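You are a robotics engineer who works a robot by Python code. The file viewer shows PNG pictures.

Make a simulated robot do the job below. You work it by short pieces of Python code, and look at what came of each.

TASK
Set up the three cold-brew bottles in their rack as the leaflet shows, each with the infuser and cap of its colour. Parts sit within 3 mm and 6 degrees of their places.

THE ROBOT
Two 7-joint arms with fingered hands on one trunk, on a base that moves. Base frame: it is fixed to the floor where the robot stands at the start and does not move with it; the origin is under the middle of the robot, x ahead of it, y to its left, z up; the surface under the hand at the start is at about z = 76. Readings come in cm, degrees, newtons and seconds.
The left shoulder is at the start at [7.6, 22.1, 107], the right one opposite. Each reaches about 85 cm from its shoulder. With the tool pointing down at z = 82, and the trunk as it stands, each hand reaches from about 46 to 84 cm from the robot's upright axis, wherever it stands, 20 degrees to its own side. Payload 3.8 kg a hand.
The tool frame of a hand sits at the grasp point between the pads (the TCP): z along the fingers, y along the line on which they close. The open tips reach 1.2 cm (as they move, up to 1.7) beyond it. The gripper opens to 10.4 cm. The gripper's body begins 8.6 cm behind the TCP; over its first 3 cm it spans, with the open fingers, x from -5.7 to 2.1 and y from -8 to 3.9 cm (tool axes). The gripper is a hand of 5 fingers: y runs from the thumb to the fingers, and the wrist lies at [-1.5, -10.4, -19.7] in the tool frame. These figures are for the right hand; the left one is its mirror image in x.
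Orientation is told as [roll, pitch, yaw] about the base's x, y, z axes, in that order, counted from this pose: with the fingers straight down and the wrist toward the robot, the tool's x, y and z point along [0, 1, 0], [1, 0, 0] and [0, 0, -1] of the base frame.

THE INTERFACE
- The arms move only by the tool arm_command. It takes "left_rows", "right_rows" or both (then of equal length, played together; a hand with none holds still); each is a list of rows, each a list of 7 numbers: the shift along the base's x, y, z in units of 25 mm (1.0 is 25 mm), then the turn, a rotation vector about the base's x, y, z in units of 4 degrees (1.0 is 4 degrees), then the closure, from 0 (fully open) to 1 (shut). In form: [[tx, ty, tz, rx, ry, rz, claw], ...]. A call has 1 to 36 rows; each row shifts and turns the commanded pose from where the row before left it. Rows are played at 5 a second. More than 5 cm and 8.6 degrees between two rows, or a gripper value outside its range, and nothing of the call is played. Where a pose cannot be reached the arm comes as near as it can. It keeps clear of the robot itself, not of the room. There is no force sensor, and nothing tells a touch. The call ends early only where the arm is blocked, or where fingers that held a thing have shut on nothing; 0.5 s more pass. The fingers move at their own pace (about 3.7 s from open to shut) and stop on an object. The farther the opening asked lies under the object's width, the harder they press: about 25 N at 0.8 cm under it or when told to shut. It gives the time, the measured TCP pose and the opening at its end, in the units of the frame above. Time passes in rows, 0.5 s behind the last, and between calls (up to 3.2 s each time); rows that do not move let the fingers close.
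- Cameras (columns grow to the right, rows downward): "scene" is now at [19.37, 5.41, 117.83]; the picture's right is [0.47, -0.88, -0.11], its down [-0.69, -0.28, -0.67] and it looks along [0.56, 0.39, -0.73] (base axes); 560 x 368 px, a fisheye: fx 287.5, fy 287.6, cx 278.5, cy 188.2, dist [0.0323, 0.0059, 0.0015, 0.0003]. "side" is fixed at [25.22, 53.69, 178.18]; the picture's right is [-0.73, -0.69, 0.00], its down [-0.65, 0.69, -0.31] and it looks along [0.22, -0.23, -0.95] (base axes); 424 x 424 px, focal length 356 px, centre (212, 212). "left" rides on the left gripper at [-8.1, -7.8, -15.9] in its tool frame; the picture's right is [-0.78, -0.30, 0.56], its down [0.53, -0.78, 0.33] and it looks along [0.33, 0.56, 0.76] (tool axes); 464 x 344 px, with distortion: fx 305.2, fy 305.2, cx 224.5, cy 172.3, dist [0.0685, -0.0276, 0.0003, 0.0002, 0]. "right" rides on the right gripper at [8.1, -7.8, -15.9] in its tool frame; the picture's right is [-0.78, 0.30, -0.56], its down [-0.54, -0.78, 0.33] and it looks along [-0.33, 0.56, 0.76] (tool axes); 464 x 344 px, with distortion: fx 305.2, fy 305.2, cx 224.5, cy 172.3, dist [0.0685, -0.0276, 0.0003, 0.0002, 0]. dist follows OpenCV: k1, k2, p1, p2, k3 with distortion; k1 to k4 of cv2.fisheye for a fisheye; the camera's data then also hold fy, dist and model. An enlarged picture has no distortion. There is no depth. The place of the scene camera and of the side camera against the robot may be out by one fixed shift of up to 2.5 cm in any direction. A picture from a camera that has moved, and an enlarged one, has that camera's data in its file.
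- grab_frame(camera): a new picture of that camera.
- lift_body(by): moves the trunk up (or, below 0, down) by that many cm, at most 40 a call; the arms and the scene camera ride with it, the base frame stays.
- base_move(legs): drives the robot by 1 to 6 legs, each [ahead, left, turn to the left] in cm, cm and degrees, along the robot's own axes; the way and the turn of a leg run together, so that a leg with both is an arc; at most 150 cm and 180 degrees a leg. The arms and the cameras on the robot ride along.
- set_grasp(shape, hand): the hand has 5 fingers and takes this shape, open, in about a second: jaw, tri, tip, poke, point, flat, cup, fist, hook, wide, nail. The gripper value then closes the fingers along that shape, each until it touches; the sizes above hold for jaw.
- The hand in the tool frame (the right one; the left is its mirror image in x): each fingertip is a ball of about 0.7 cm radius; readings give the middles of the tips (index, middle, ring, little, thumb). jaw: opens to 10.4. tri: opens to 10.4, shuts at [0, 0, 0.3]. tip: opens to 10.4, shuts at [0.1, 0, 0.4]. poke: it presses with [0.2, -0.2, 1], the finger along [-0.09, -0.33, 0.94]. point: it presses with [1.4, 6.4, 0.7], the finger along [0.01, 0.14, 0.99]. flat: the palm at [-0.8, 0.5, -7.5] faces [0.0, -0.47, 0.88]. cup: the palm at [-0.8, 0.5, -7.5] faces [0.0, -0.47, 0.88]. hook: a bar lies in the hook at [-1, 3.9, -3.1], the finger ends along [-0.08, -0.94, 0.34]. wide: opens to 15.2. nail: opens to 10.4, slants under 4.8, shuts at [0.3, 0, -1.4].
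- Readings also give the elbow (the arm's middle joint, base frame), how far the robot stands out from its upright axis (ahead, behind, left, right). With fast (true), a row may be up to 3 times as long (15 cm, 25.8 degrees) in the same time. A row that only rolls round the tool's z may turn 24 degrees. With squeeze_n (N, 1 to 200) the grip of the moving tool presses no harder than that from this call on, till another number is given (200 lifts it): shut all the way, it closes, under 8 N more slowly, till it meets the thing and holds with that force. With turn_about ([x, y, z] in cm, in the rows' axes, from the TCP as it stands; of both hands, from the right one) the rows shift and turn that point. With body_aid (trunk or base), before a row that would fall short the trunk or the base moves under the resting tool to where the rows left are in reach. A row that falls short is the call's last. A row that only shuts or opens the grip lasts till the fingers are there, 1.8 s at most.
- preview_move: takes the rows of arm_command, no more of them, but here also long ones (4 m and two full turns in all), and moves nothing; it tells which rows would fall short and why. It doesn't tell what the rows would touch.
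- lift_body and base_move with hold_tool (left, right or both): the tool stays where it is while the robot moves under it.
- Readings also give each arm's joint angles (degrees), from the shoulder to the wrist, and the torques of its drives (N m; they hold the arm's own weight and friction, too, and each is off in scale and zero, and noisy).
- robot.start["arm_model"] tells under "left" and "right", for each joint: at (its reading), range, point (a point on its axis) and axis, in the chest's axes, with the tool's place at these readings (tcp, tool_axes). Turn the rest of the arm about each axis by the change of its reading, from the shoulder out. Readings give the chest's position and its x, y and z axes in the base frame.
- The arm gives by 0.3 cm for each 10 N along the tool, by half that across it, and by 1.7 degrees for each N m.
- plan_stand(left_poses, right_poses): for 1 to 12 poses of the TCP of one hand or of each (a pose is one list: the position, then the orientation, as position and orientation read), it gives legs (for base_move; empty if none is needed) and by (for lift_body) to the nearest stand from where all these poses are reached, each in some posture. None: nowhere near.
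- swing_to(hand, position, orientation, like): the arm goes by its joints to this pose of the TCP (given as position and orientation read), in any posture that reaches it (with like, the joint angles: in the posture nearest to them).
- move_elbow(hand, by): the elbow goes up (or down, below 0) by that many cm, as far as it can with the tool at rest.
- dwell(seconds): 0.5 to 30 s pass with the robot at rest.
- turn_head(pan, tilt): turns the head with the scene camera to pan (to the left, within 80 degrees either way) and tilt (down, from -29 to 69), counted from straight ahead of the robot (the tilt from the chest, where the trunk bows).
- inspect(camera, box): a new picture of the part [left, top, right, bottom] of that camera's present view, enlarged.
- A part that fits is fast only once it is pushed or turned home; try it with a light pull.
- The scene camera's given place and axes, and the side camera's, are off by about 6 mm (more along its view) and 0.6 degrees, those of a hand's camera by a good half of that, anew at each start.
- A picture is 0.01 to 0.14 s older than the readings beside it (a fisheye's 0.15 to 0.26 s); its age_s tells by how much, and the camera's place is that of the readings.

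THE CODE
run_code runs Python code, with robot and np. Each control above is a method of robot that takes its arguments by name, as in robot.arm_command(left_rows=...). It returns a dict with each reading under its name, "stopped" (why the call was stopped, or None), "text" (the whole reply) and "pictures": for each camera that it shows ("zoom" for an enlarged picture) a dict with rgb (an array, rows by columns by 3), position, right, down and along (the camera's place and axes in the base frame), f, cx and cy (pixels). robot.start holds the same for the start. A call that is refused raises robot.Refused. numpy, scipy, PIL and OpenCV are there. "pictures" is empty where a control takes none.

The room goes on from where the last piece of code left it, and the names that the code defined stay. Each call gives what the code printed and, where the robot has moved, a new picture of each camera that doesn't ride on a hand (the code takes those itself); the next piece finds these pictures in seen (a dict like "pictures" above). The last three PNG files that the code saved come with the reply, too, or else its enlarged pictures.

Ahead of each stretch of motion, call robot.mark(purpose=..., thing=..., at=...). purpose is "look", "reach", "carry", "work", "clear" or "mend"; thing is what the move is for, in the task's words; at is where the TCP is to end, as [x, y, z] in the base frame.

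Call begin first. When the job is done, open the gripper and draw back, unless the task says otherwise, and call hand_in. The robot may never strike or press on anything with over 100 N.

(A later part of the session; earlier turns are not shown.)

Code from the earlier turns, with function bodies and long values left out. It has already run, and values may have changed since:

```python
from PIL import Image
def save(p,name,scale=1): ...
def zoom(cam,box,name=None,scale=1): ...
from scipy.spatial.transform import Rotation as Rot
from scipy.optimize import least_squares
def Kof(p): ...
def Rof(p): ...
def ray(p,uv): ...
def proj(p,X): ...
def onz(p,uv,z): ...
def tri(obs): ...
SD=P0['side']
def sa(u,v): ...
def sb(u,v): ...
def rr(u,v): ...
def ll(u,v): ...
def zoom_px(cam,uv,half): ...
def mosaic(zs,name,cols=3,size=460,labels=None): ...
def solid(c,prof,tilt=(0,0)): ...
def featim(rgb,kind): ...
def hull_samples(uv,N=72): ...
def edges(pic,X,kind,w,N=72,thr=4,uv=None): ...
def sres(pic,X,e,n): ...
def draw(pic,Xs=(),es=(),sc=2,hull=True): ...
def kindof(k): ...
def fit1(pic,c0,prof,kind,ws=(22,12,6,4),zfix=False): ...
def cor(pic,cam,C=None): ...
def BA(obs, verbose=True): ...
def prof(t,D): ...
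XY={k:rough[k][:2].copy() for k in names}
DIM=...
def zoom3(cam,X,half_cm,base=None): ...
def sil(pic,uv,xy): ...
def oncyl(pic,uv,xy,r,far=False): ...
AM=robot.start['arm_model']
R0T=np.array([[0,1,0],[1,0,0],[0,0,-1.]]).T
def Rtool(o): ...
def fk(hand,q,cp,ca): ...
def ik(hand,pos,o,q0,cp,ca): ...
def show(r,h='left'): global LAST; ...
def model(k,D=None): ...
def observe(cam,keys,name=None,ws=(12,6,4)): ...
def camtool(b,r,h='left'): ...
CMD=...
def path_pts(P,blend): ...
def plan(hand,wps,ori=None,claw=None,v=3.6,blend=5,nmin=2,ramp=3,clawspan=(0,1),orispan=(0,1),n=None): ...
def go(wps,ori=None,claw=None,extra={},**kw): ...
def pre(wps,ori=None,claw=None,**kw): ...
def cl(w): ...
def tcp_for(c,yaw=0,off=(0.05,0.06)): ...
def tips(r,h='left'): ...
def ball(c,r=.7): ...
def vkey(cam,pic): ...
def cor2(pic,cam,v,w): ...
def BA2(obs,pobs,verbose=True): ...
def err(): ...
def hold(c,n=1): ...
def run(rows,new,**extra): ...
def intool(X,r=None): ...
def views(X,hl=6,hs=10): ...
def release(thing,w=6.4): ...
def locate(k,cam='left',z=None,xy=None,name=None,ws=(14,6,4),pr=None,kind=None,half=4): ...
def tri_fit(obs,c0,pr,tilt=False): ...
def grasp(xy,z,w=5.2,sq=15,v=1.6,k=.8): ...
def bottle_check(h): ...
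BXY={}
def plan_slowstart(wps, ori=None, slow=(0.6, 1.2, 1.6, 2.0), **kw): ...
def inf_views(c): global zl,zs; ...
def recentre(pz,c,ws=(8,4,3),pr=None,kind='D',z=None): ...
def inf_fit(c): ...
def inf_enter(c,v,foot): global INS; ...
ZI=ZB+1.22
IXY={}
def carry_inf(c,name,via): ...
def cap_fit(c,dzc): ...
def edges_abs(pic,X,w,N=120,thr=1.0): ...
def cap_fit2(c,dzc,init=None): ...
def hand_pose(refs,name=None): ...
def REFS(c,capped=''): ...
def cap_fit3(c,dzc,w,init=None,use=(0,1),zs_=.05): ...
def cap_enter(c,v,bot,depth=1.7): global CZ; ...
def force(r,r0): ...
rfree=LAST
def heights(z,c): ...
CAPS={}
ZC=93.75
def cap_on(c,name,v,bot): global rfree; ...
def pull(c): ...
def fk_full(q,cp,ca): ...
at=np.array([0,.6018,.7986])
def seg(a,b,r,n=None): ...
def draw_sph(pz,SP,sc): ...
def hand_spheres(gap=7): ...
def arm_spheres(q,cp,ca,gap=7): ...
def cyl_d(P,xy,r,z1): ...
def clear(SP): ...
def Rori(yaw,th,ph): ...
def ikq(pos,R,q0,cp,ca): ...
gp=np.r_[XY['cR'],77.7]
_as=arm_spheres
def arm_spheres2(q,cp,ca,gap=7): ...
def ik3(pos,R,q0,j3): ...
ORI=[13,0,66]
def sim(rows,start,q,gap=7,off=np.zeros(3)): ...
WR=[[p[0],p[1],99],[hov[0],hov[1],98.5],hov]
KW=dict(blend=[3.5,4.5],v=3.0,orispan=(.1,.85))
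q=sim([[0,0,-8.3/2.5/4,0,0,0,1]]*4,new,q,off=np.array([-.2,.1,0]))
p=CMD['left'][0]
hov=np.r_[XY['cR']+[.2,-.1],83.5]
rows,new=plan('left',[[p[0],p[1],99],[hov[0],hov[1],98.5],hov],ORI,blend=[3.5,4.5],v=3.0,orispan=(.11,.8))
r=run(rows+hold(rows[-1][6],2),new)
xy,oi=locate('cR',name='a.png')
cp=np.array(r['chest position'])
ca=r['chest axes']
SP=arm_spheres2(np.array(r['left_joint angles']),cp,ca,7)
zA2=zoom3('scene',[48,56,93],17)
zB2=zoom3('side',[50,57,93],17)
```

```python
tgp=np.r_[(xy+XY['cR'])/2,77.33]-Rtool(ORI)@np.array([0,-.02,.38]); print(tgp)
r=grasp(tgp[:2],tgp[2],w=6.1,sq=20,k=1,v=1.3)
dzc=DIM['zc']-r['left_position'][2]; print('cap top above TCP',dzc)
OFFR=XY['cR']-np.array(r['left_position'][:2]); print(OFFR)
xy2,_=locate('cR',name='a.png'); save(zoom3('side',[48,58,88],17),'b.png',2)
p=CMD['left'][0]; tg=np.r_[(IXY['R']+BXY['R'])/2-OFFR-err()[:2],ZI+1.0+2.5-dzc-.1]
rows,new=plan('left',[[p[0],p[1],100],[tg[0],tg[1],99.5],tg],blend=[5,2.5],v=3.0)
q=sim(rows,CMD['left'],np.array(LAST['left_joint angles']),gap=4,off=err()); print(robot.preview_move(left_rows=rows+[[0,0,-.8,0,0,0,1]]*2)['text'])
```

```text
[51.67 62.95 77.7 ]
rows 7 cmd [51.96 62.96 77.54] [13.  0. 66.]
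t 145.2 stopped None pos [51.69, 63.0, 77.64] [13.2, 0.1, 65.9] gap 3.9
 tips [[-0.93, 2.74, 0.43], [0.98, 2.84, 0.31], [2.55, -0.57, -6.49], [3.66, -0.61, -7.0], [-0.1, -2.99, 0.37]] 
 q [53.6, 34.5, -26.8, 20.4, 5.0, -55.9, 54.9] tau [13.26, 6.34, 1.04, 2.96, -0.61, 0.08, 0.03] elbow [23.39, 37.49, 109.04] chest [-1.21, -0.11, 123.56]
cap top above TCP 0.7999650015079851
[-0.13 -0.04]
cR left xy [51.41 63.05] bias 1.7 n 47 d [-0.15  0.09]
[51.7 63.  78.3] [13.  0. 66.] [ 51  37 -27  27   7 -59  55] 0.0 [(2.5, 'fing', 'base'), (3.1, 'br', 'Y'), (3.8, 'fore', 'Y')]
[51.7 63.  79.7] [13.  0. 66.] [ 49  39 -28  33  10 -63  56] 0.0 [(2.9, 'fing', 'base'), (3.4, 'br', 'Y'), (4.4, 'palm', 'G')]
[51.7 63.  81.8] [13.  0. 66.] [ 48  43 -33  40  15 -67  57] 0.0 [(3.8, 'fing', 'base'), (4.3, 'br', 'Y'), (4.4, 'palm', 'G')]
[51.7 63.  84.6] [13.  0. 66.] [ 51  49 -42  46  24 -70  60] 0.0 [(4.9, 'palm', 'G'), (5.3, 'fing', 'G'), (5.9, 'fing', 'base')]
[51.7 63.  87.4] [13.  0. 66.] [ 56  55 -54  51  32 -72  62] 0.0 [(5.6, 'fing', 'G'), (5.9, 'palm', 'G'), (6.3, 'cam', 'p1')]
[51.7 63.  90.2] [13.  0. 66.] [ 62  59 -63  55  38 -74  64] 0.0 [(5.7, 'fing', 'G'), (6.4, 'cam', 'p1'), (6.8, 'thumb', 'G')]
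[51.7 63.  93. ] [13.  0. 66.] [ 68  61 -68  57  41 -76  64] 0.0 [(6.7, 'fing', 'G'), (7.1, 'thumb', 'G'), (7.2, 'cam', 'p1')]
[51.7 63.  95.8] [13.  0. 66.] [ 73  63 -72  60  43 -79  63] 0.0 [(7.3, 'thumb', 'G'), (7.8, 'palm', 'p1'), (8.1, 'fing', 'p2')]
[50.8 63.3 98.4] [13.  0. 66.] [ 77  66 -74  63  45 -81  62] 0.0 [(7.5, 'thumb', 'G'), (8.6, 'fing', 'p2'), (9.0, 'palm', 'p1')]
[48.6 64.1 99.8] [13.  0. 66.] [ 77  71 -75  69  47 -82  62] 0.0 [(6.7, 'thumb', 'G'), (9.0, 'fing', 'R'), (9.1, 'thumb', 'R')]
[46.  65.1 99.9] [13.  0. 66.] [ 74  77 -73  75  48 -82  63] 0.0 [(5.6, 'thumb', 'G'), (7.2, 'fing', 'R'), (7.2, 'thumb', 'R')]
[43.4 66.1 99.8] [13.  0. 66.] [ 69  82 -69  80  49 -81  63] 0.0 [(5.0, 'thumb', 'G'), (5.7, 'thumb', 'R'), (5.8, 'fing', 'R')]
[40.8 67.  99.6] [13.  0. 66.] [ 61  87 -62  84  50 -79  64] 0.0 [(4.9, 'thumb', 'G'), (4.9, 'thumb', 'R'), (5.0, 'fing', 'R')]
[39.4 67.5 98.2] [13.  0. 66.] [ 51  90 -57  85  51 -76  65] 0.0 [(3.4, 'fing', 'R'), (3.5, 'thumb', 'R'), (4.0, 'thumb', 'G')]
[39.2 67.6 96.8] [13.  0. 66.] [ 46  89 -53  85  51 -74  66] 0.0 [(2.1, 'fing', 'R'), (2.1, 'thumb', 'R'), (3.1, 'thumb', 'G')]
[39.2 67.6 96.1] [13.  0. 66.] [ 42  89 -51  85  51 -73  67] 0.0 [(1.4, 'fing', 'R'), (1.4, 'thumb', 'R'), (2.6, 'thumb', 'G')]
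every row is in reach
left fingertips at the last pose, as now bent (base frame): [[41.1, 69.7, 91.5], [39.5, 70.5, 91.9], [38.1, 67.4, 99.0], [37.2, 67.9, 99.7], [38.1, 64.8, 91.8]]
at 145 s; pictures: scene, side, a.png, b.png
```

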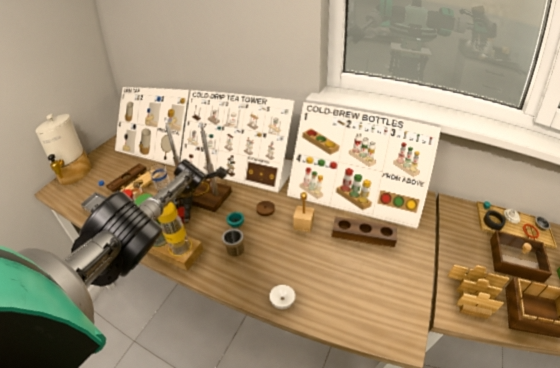

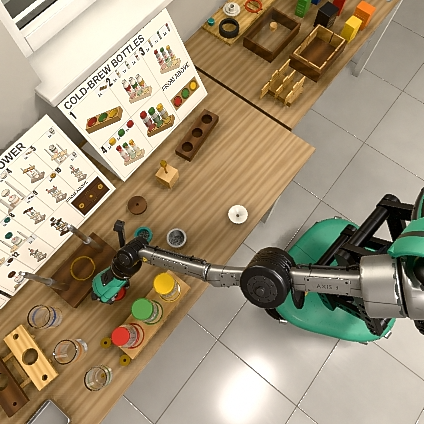

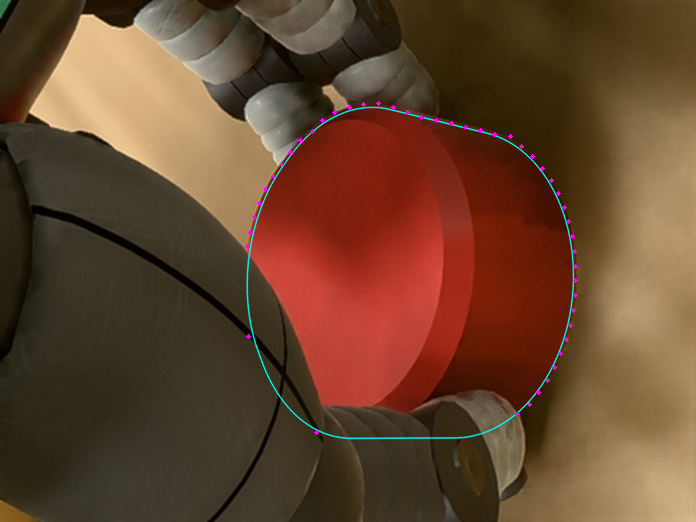

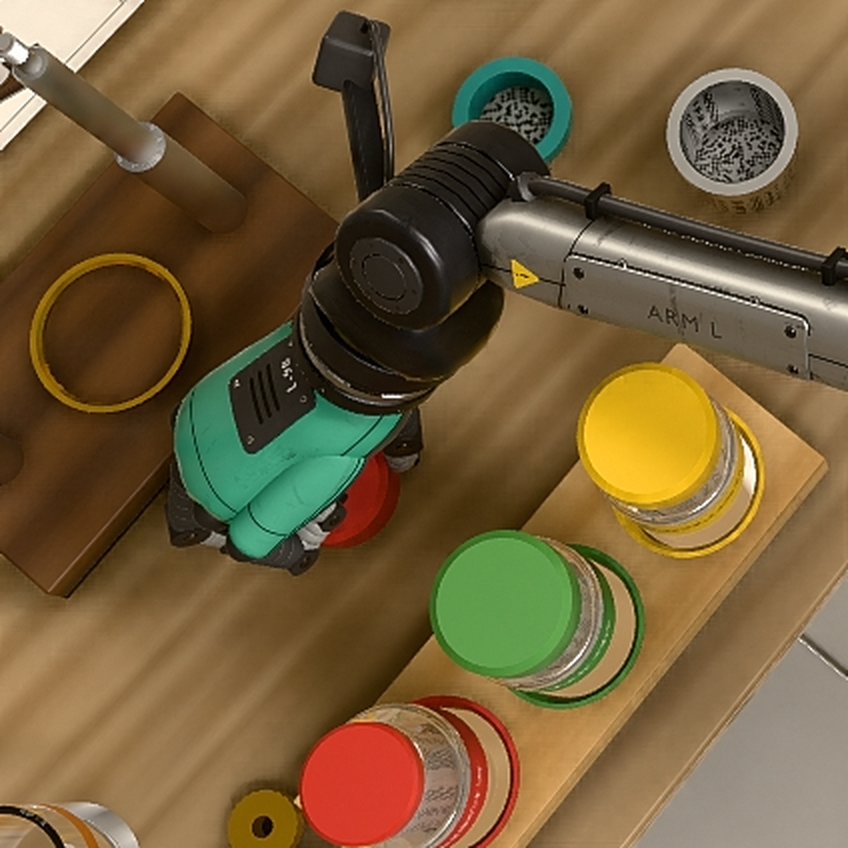

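```python
CAPS['G']=np.r_[locate('cG','side',ZC,BXY['G'],half=5)[0],ZC]; print('green off pocket',CAPS['G'][:2]-XY['hG'])
IXY['R'],_=locate('iR','side',ZI,IXY['R'],half=5)
ORI2=[13,0,42]; offr=Rot.from_euler('z',-24,degrees=True).apply([-.2,0,0])[:2]
robot.mark(purpose='carry',thing='red cap',at=[39.3,67.5,92.9])
p=CMD['left'][0]; tg=np.r_[(IXY['R']+BXY['R'])/2-offr-err()[:2],ZI+1.0+2.5-dzc-.1]
rows,new=plan('left',[[p[0],p[1],100],[tg[0],tg[1],99.5],tg],ORI2,blend=[5,2.5],v=3.0,orispan=(.45,.92))
r=run(rows+hold(1,3),new)
w=hand_pose(REFS('R','YG'),'c.png')
v,bot=cap_fit3('R',dzc,w,init=np.r_[np.array(r['left_position'])+[*offr,dzc],.01,.01,0,0],zs_=5)
```

```text
cG side xy [39.94 60.06] bias 1.0 n 72 d [0.   0.08]
green off pocket [0.06 0.03]
iR side xy [39.11 67.55] bias 1.4 n 72 d [0. 0.]
rows 19 cmd [39.56 67.43 96.02] [13.  0. 42.]
t 149.0 stopped None pos [39.27, 67.58, 96.11] [13.3, 0.1, 42.0] gap 3.89
 tips [[-0.93, 2.74, 0.43], [0.98, 2.84, 0.31], [2.45, -0.51, -6.49], [3.66, -0.61, -7.0], [-0.06, -3.05, 0.26]] 
 q [-12.1, 64.7, 27.0, 89.7, 36.4, -72.5, 28.2] tau [6.72, 15.2, 7.38, 2.67, -0.61, 0.44, 0.12] elbow [2.04, 49.12, 111.79] chest [-1.21, -0.07, 123.6]
G [39.94 60.06 93.75] seen off [0.03 0.09] 72
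view corr [-0.04 -0.06 -0.12 -0.01  0.02  0.  ]
pic tcp [ -8.34  -7.73 -15.96] 0.162 0.042
cap top [39.23 67.51 96.81] tilt [-0.33  0.89] cam [0.04 0.01] mouth off [ 0.08 -0.06] above head 0.89
[(0, 'sil', 69, 0.9, 0.5), (0, 'top', 57, -0.8, 0.6), (0, 'ch', 50, 0.4, 0.6), (0, 'head', 41, 1.0, 0.5), (1, 'sil', 94, 1.2, 0.8), (1, 'top', 36, -0.9, 0.6), (1, 'ch', 38, 0.2, 0.6), (1, 'head', 68, -0.0, 0.8)]
at 149 s; pictures: scene, side, c.png, a.png, b.png
```

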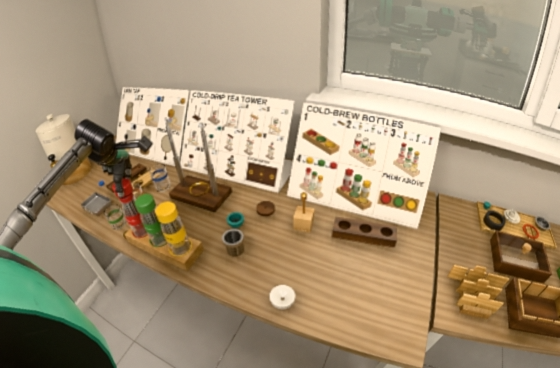

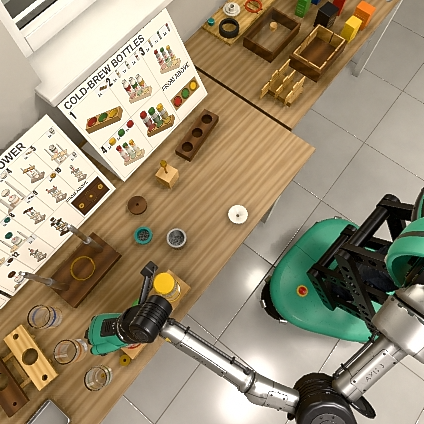

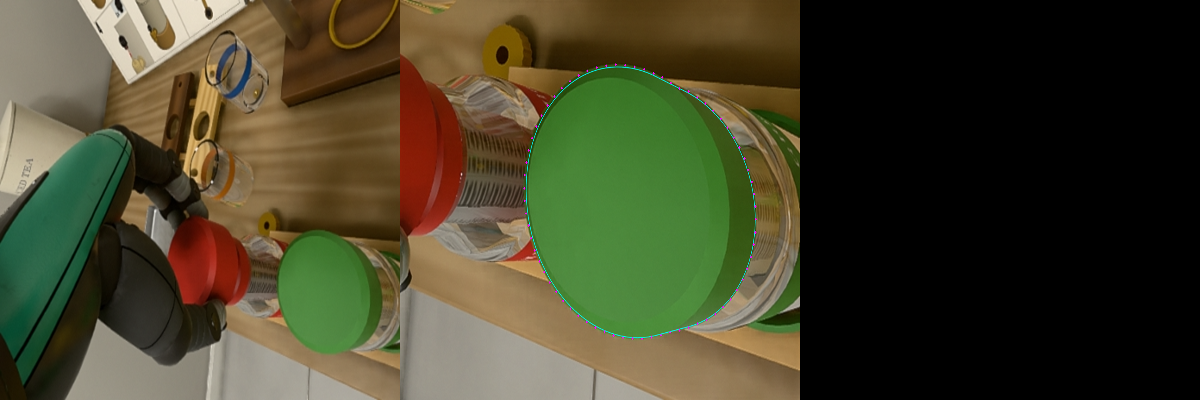

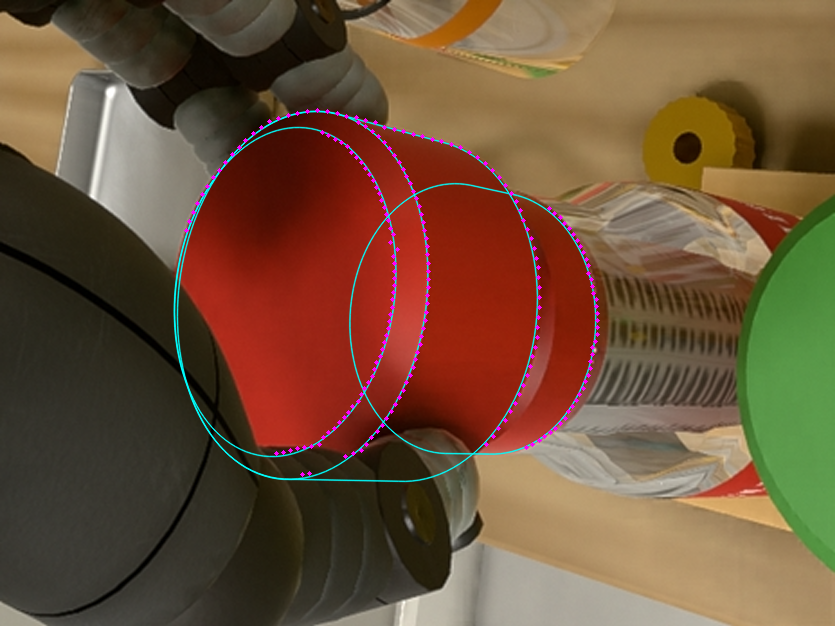

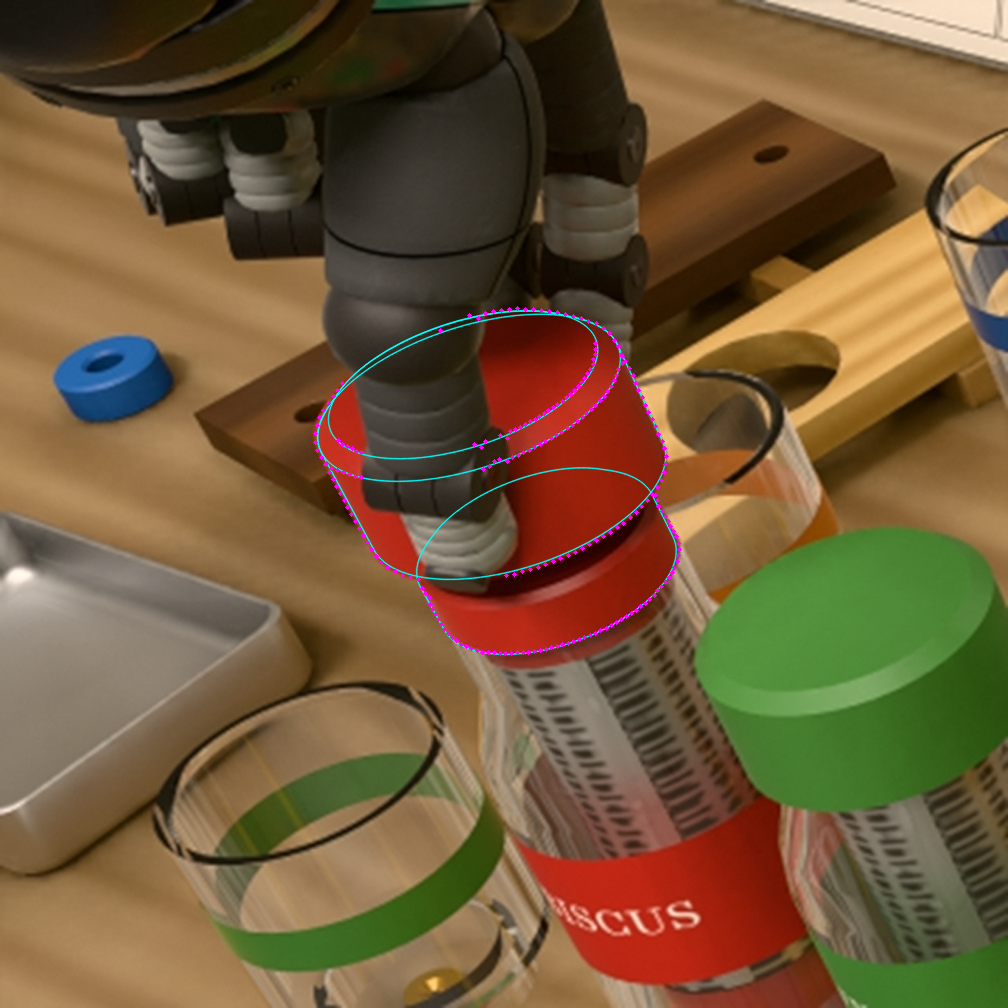

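```python
bot=bot+[-.01,-.03,.04]
zs_press=cap_on('R','red',v,bot); save(zs_press,'a.png',1.3)
save(zoom3('left',[*BXY['R'],92],5),'b.png',1.5)
```

```text
rows 5 cmd [39.49 67.52 94.39] [13.  0. 42.]
t 150.3 stopped None pos [39.14, 67.64, 94.42] [13.3, 0.2, 42.0] gap 3.89
 tips [[-0.93, 2.74, 0.43], [0.98, 2.84, 0.31], [2.45, -0.51, -6.49], [3.66, -0.61, -7.0], [-0.06, -3.05, 0.26]] 
 q [-12.0, 63.6, 25.5, 88.8, 35.4, -70.6, 28.6] tau [6.28, 13.91, 7.44, 2.72, -0.7, 0.56, 0.11] elbow [2.47, 48.87, 111.27] chest [-1.21, -0.07, 123.6]
force [ 0.62 -0.06 -1.58] [-0.06 -0.03 -0.06]
rows 6 cmd [39.49 67.52 91.99] [13.  0. 42.]
t 151.9 stopped None pos [39.48, 67.49, 92.86] [13.3, -0.7, 41.9] gap 3.9
 tips [[-0.88, 2.61, 0.4], [0.98, 2.84, 0.31], [2.45, -0.51, -6.49], [3.66, -0.61, -7.0], [0.02, -3.01, 0.29]] 
 q [-11.5, 62.5, 23.5, 87.9, 33.7, -68.3, 29.6] tau [1.41, 8.32, 2.46, 0.55, 0.55, -0.59, 0.0] elbow [2.02, 48.41, 110.66] chest [-1.48, -0.16, 123.63]
force [ -0.9   -1.69 -13.42]
cap top z, lateral [93.69  0.03]  label low edge z, lateral [84.21  0.08]
at 152 s; pictures: scene, side, a.png, b.png
```

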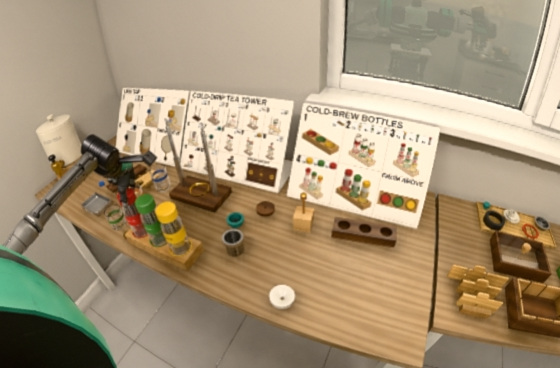

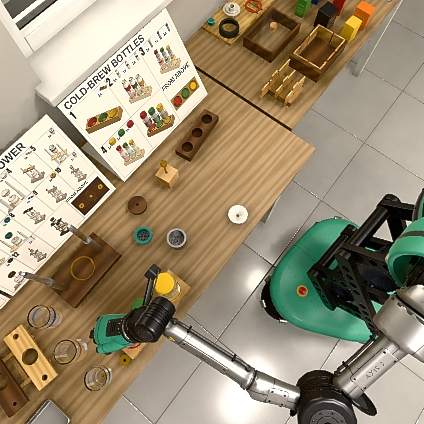

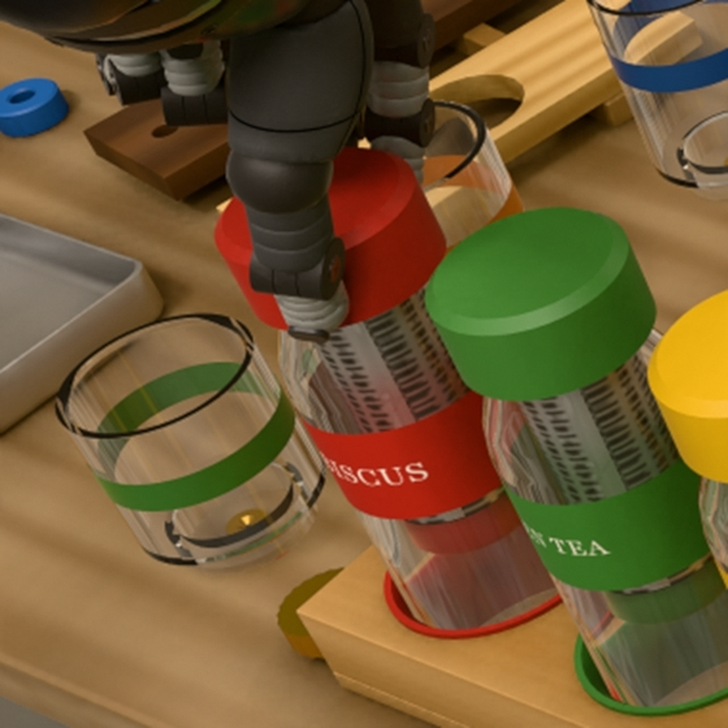

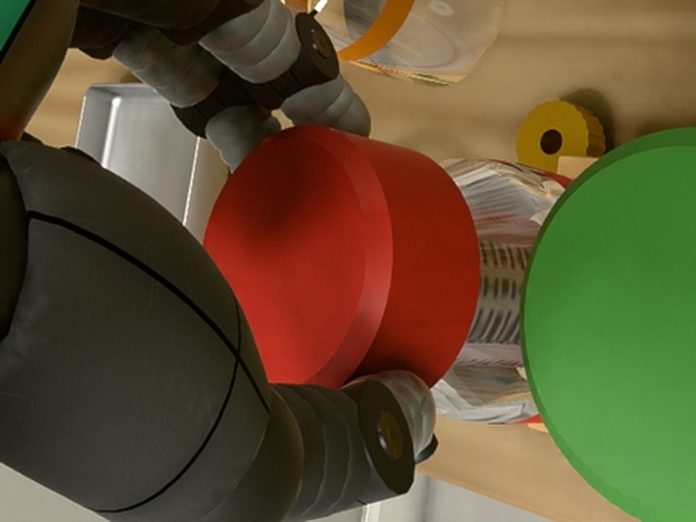

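```python
p=CMD['left'][0]
rows,new=plan('left',[[p[0],p[1],CZ-1.68]],v=.5,ramp=0)
r=run(rows+hold(1,3),new); print('force',force(r,rfree))
zn=zoom3('scene',[*BXY['R'],88],9); heights(zn,'R'); heights(zn,'G')
Image.fromarray(np.hstack([zs_press['rgb'],zn['rgb']])).save('a.png')
```

```text
rows 6 cmd [39.49 67.52 93.41] [13.  0. 42.]
t 153.2 stopped None pos [39.22, 67.55, 93.22] [13.1, 0.2, 42.0] gap 3.96
 tips [[-0.78, 2.79, 0.42], [1.0, 2.68, 0.26], [2.45, -0.51, -6.49], [3.66, -0.61, -7.0], [-0.04, -2.93, 0.28]] 
 q [-11.7, 62.8, 24.5, 88.4, 34.5, -69.6, 28.9] tau [7.45, 15.82, 8.18, 2.91, -0.81, 0.56, 0.04] elbow [2.13, 48.86, 110.78] chest [-1.21, 0.03, 123.62]
force [0.17 0.31 1.61]
cap top z, lateral [93.94 -0.04]  label low edge z, lateral [84.49  0.01]
cap top z, lateral [93.78 -0.02]  label low edge z, lateral [84.32  0.04]
at 153 s; pictures: scene, side, a.png
```

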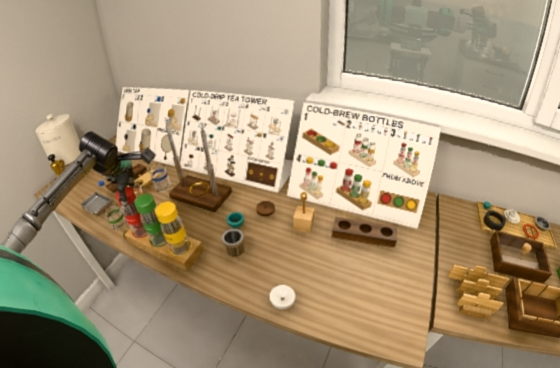

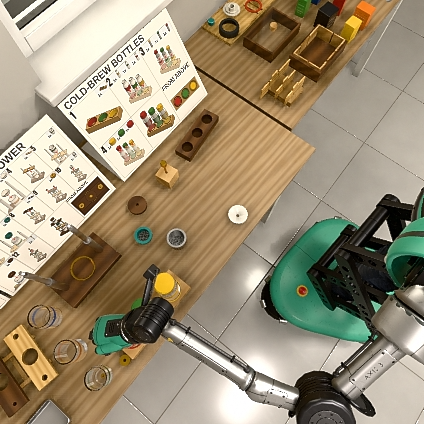

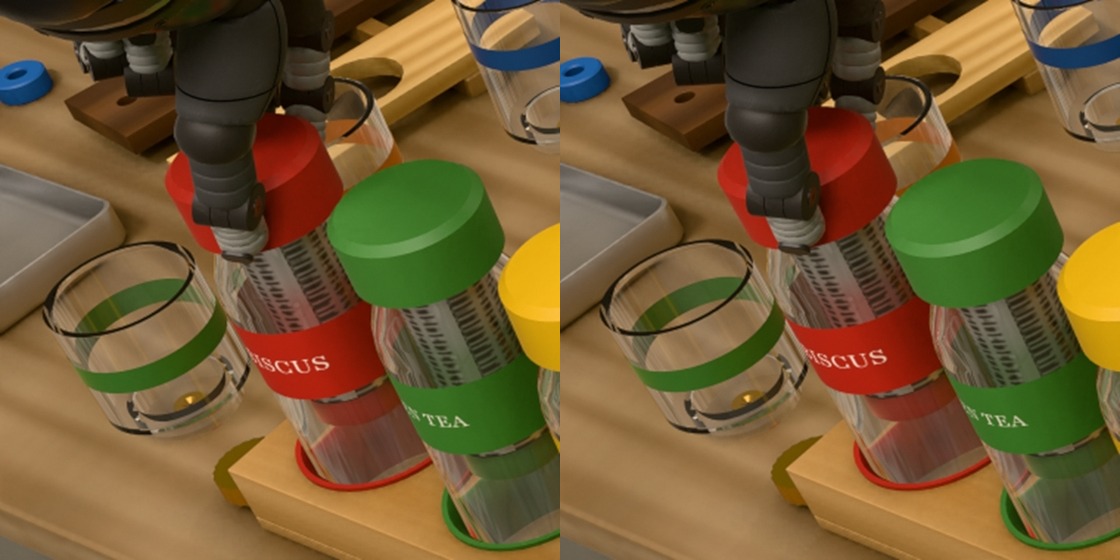

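```python
p=CMD['left'][0]
r=go([[p[0]+.1,p[1],CZ-2.2]],v=.3,ramp=0); print('force',force(r,rfree))
release('red cap',7.0)
p=CMD['left'][0]; W=[[p[0],p[1],104],[25,60,107]]
rp=pre(W,[0,0,30],0.0,blend=6,v=3,orispan=(.3,1),clawspan=(.2,1)); assert 'every row' in rp['text']
robot.mark(purpose='clear',thing='red cap',at=[25,60,107])
rows,new=plan('left',W,[0,0,30],0.0,blend=6,v=3,orispan=(.3,1),clawspan=(.2,1)); r=run(rows+hold(0,2),new)
save(zoom3('side',[*XY['hG'],86],13),'a.png',2)
save(zoom3('scene',[*XY['hG'],86],13),'b.png',1.8)
for c in 'YGR':
    a,oa=locate('c'+c,'side',ZC,BXY[c],half=5); _,ob=locate('c'+c,'scene',ZC,BXY[c],half=5)
    s=tri_fit([oa,ob],[*a,ZC],prof('c',DIM),tilt=True); print(c,'off pocket',s[:2]-XY['h'+c]); heights(zoom3('scene',[*BXY[c],88],9),c)
now=robot.grab_frame(camera='side')['pictures']['side']
Image.fromarray(np.hstack([SD['rgb'],now['rgb']])).resize((1696,848),Image.LANCZOS).save('c.png')
```

```text
rows 2 cmd [39.59 67.52 92.89] [13.  0. 42.]
t 154.3 stopped None pos [39.37, 67.47, 92.91] [13.2, 0.1, 42.0] gap 3.96
 tips [[-0.78, 2.72, 0.29], [1.0, 2.68, 0.26], [2.45, -0.51, -6.49], [3.66, -0.61, -7.0], [-0.01, -3.08, 0.3]] 
 q [-11.1, 62.8, 23.4, 87.8, 34.2, -69.0, 29.2] tau [5.67, 13.09, 6.66, 2.77, -0.4, 0.34, 0.04] elbow [2.59, 48.48, 110.72] chest [-1.25, -0.06, 123.52]
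force [ 0.11 -1.4  -2.79]
rows 1 cmd [39.59 67.52 92.89] [13.  0. 42.]
t 155.8 stopped None pos [39.38, 67.5, 92.89] [13.2, 0.1, 42.0] gap 7.1
 tips [[-0.96, 4.17, 0.32], [0.91, 4.13, 0.44], [2.49, -0.7, -5.56], [3.55, -0.87, -6.23], [0.13, -4.42, 0.33]] 
 q [-11.1, 62.7, 23.3, 87.8, 34.2, -69.0, 29.2] tau [6.37, 14.76, 7.27, 2.85, -0.62, 0.44, 0.08] elbow [2.18, 48.47, 110.65] chest [-1.23, -0.04, 123.51]
12 every row is in reach
left fingertips at the last pose, as now bent (base frame): [[28.9, 61.3, 106.6], [28.0, 62.9, 106.6], [22.9, 61.8, 112.6], [22.3, 62.7, 113.2], [20.9, 57.9, 106.7]]
rows 14 cmd [ 25.  60. 107.] [ 0.  0. 30.]
t 158.7 stopped None pos [24.73, 60.04, 106.9] [0.0, 0.0, 29.6] gap 10.09
 tips [[-0.95, 5.68, 0.34], [0.81, 5.84, 0.4], [2.49, -0.7, -5.56], [3.55, -0.87, -6.23], [0.03, -5.97, 0.09]] 
 q [-21.7, 39.8, 73.0, 119.9, 54.4, -98.9, 1.7] tau [1.61, 12.09, 4.42, 2.86, -0.06, 0.56, 0.09] elbow [-5.19, 43.03, 104.45] chest [-1.24, -0.04, 123.52]
cY side xy [40.52 52.42] bias 2.0 n 71 d [-0.03  0.05]
cY scene xy [40.47 52.45] bias 2.1 n 67 d [-0.08  0.09]
fit [40.49 52.43 93.76] tilt [-0.05 -0.81] bias [2.3  1.72]
Y off pocket [-0.07 -0.05]
cap top z, lateral [93.77 -0.06]  label low edge z, lateral [84.34 -0.06]
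cG side xy [39.94 60.06] bias 1.0 n 71 d [0.01 0.08]
cG scene xy [39.92 60.06] bias 0.9 n 71 d [-0.02  0.09]
fit [39.93 60.05 93.75] tilt [ 0.48 -0.25] bias [1.16 0.77]
G off pocket [0.04 0.02]
cap top z, lateral [93.8  -0.01]  label low edge z, lateral [84.34  0.04]
cR side xy [39.12 67.65] bias 1.1 n 72 d [0.01 0.11]
cR scene xy [39.11 67.62] bias 0.6 n 64 d [-0.01  0.07]
fit [39.12 67.64 93.73] tilt [ 0.62 -0.42] bias [1.44 0.43]
R off pocket [-0.1   0.07]
cap top z, lateral [93.78 -0.03]  label low edge z, lateral [84.31  0.03]
at 159 s; pictures: scene, side, a.png, b.png, c.png
```

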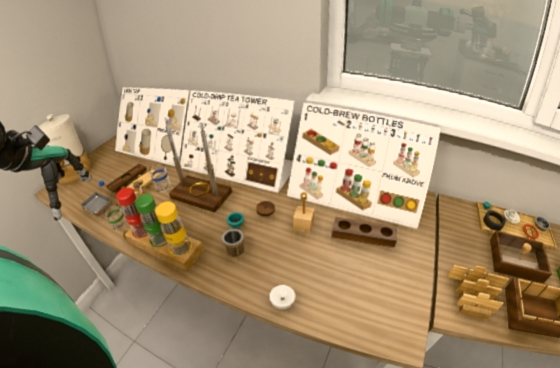

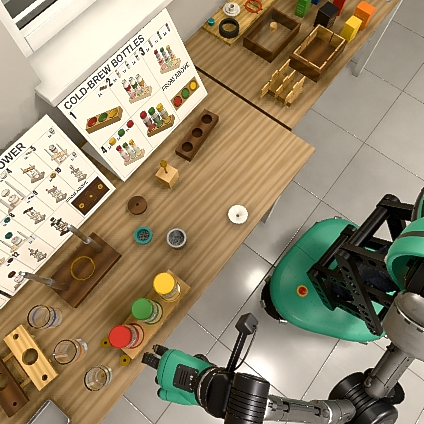

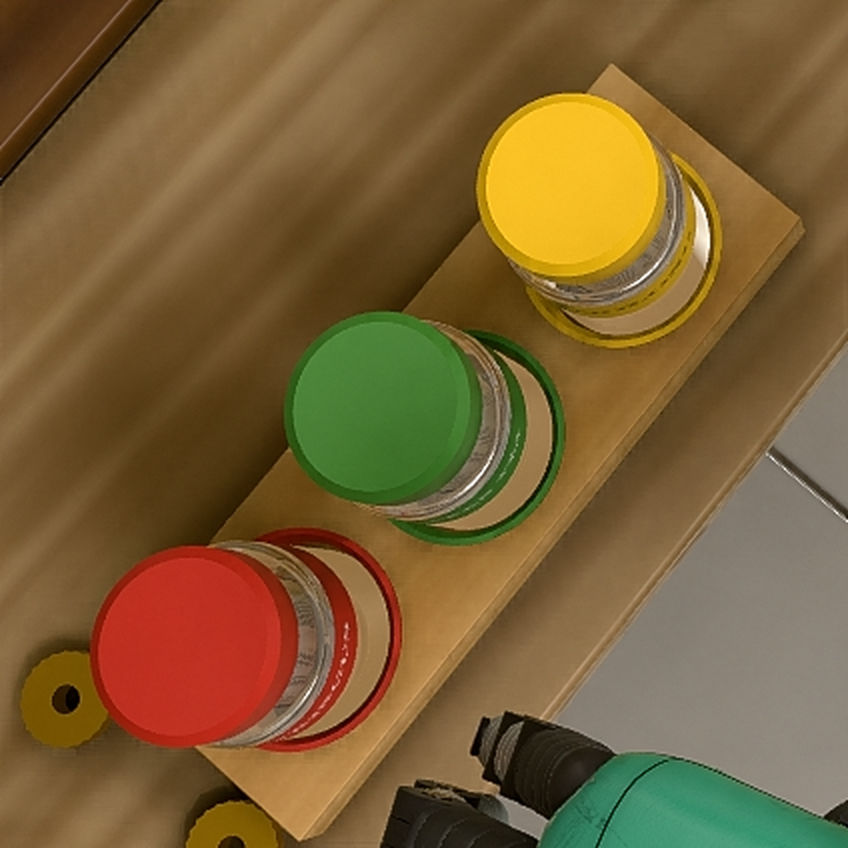

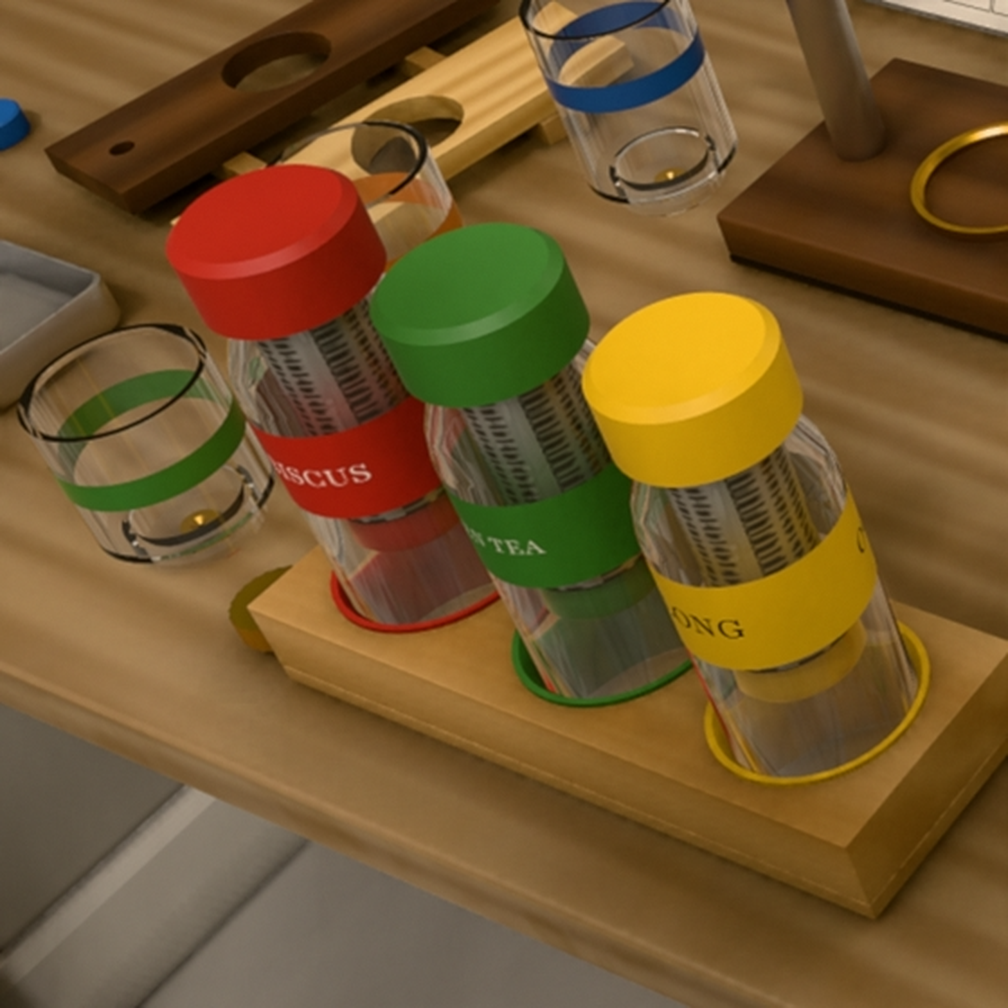

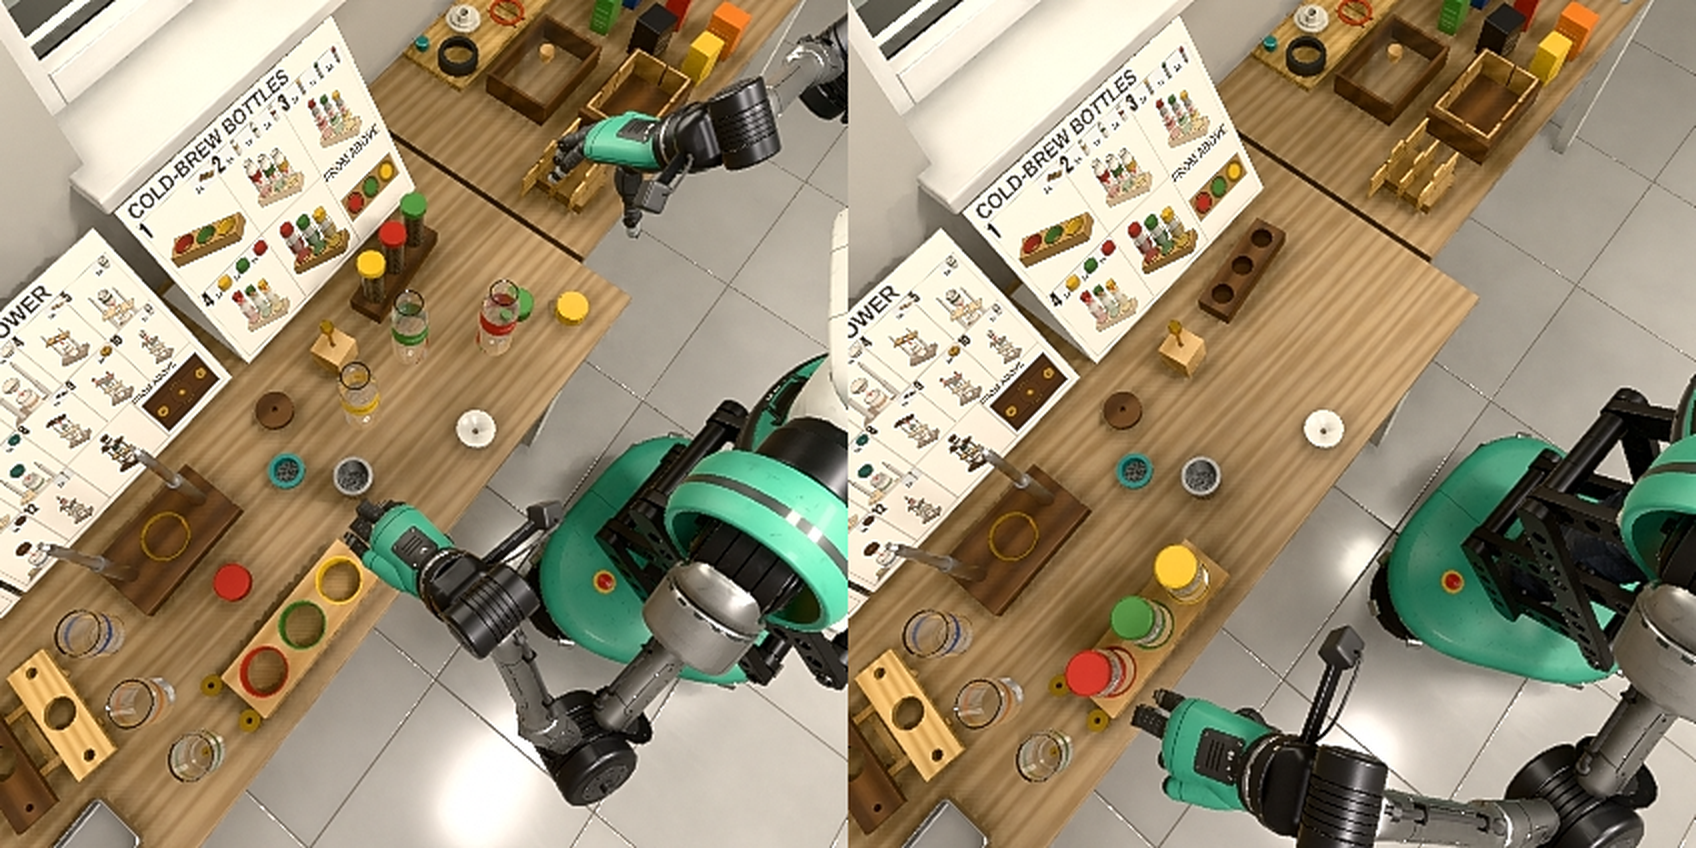

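Request:
hand_in()

```text
Handed in.
```

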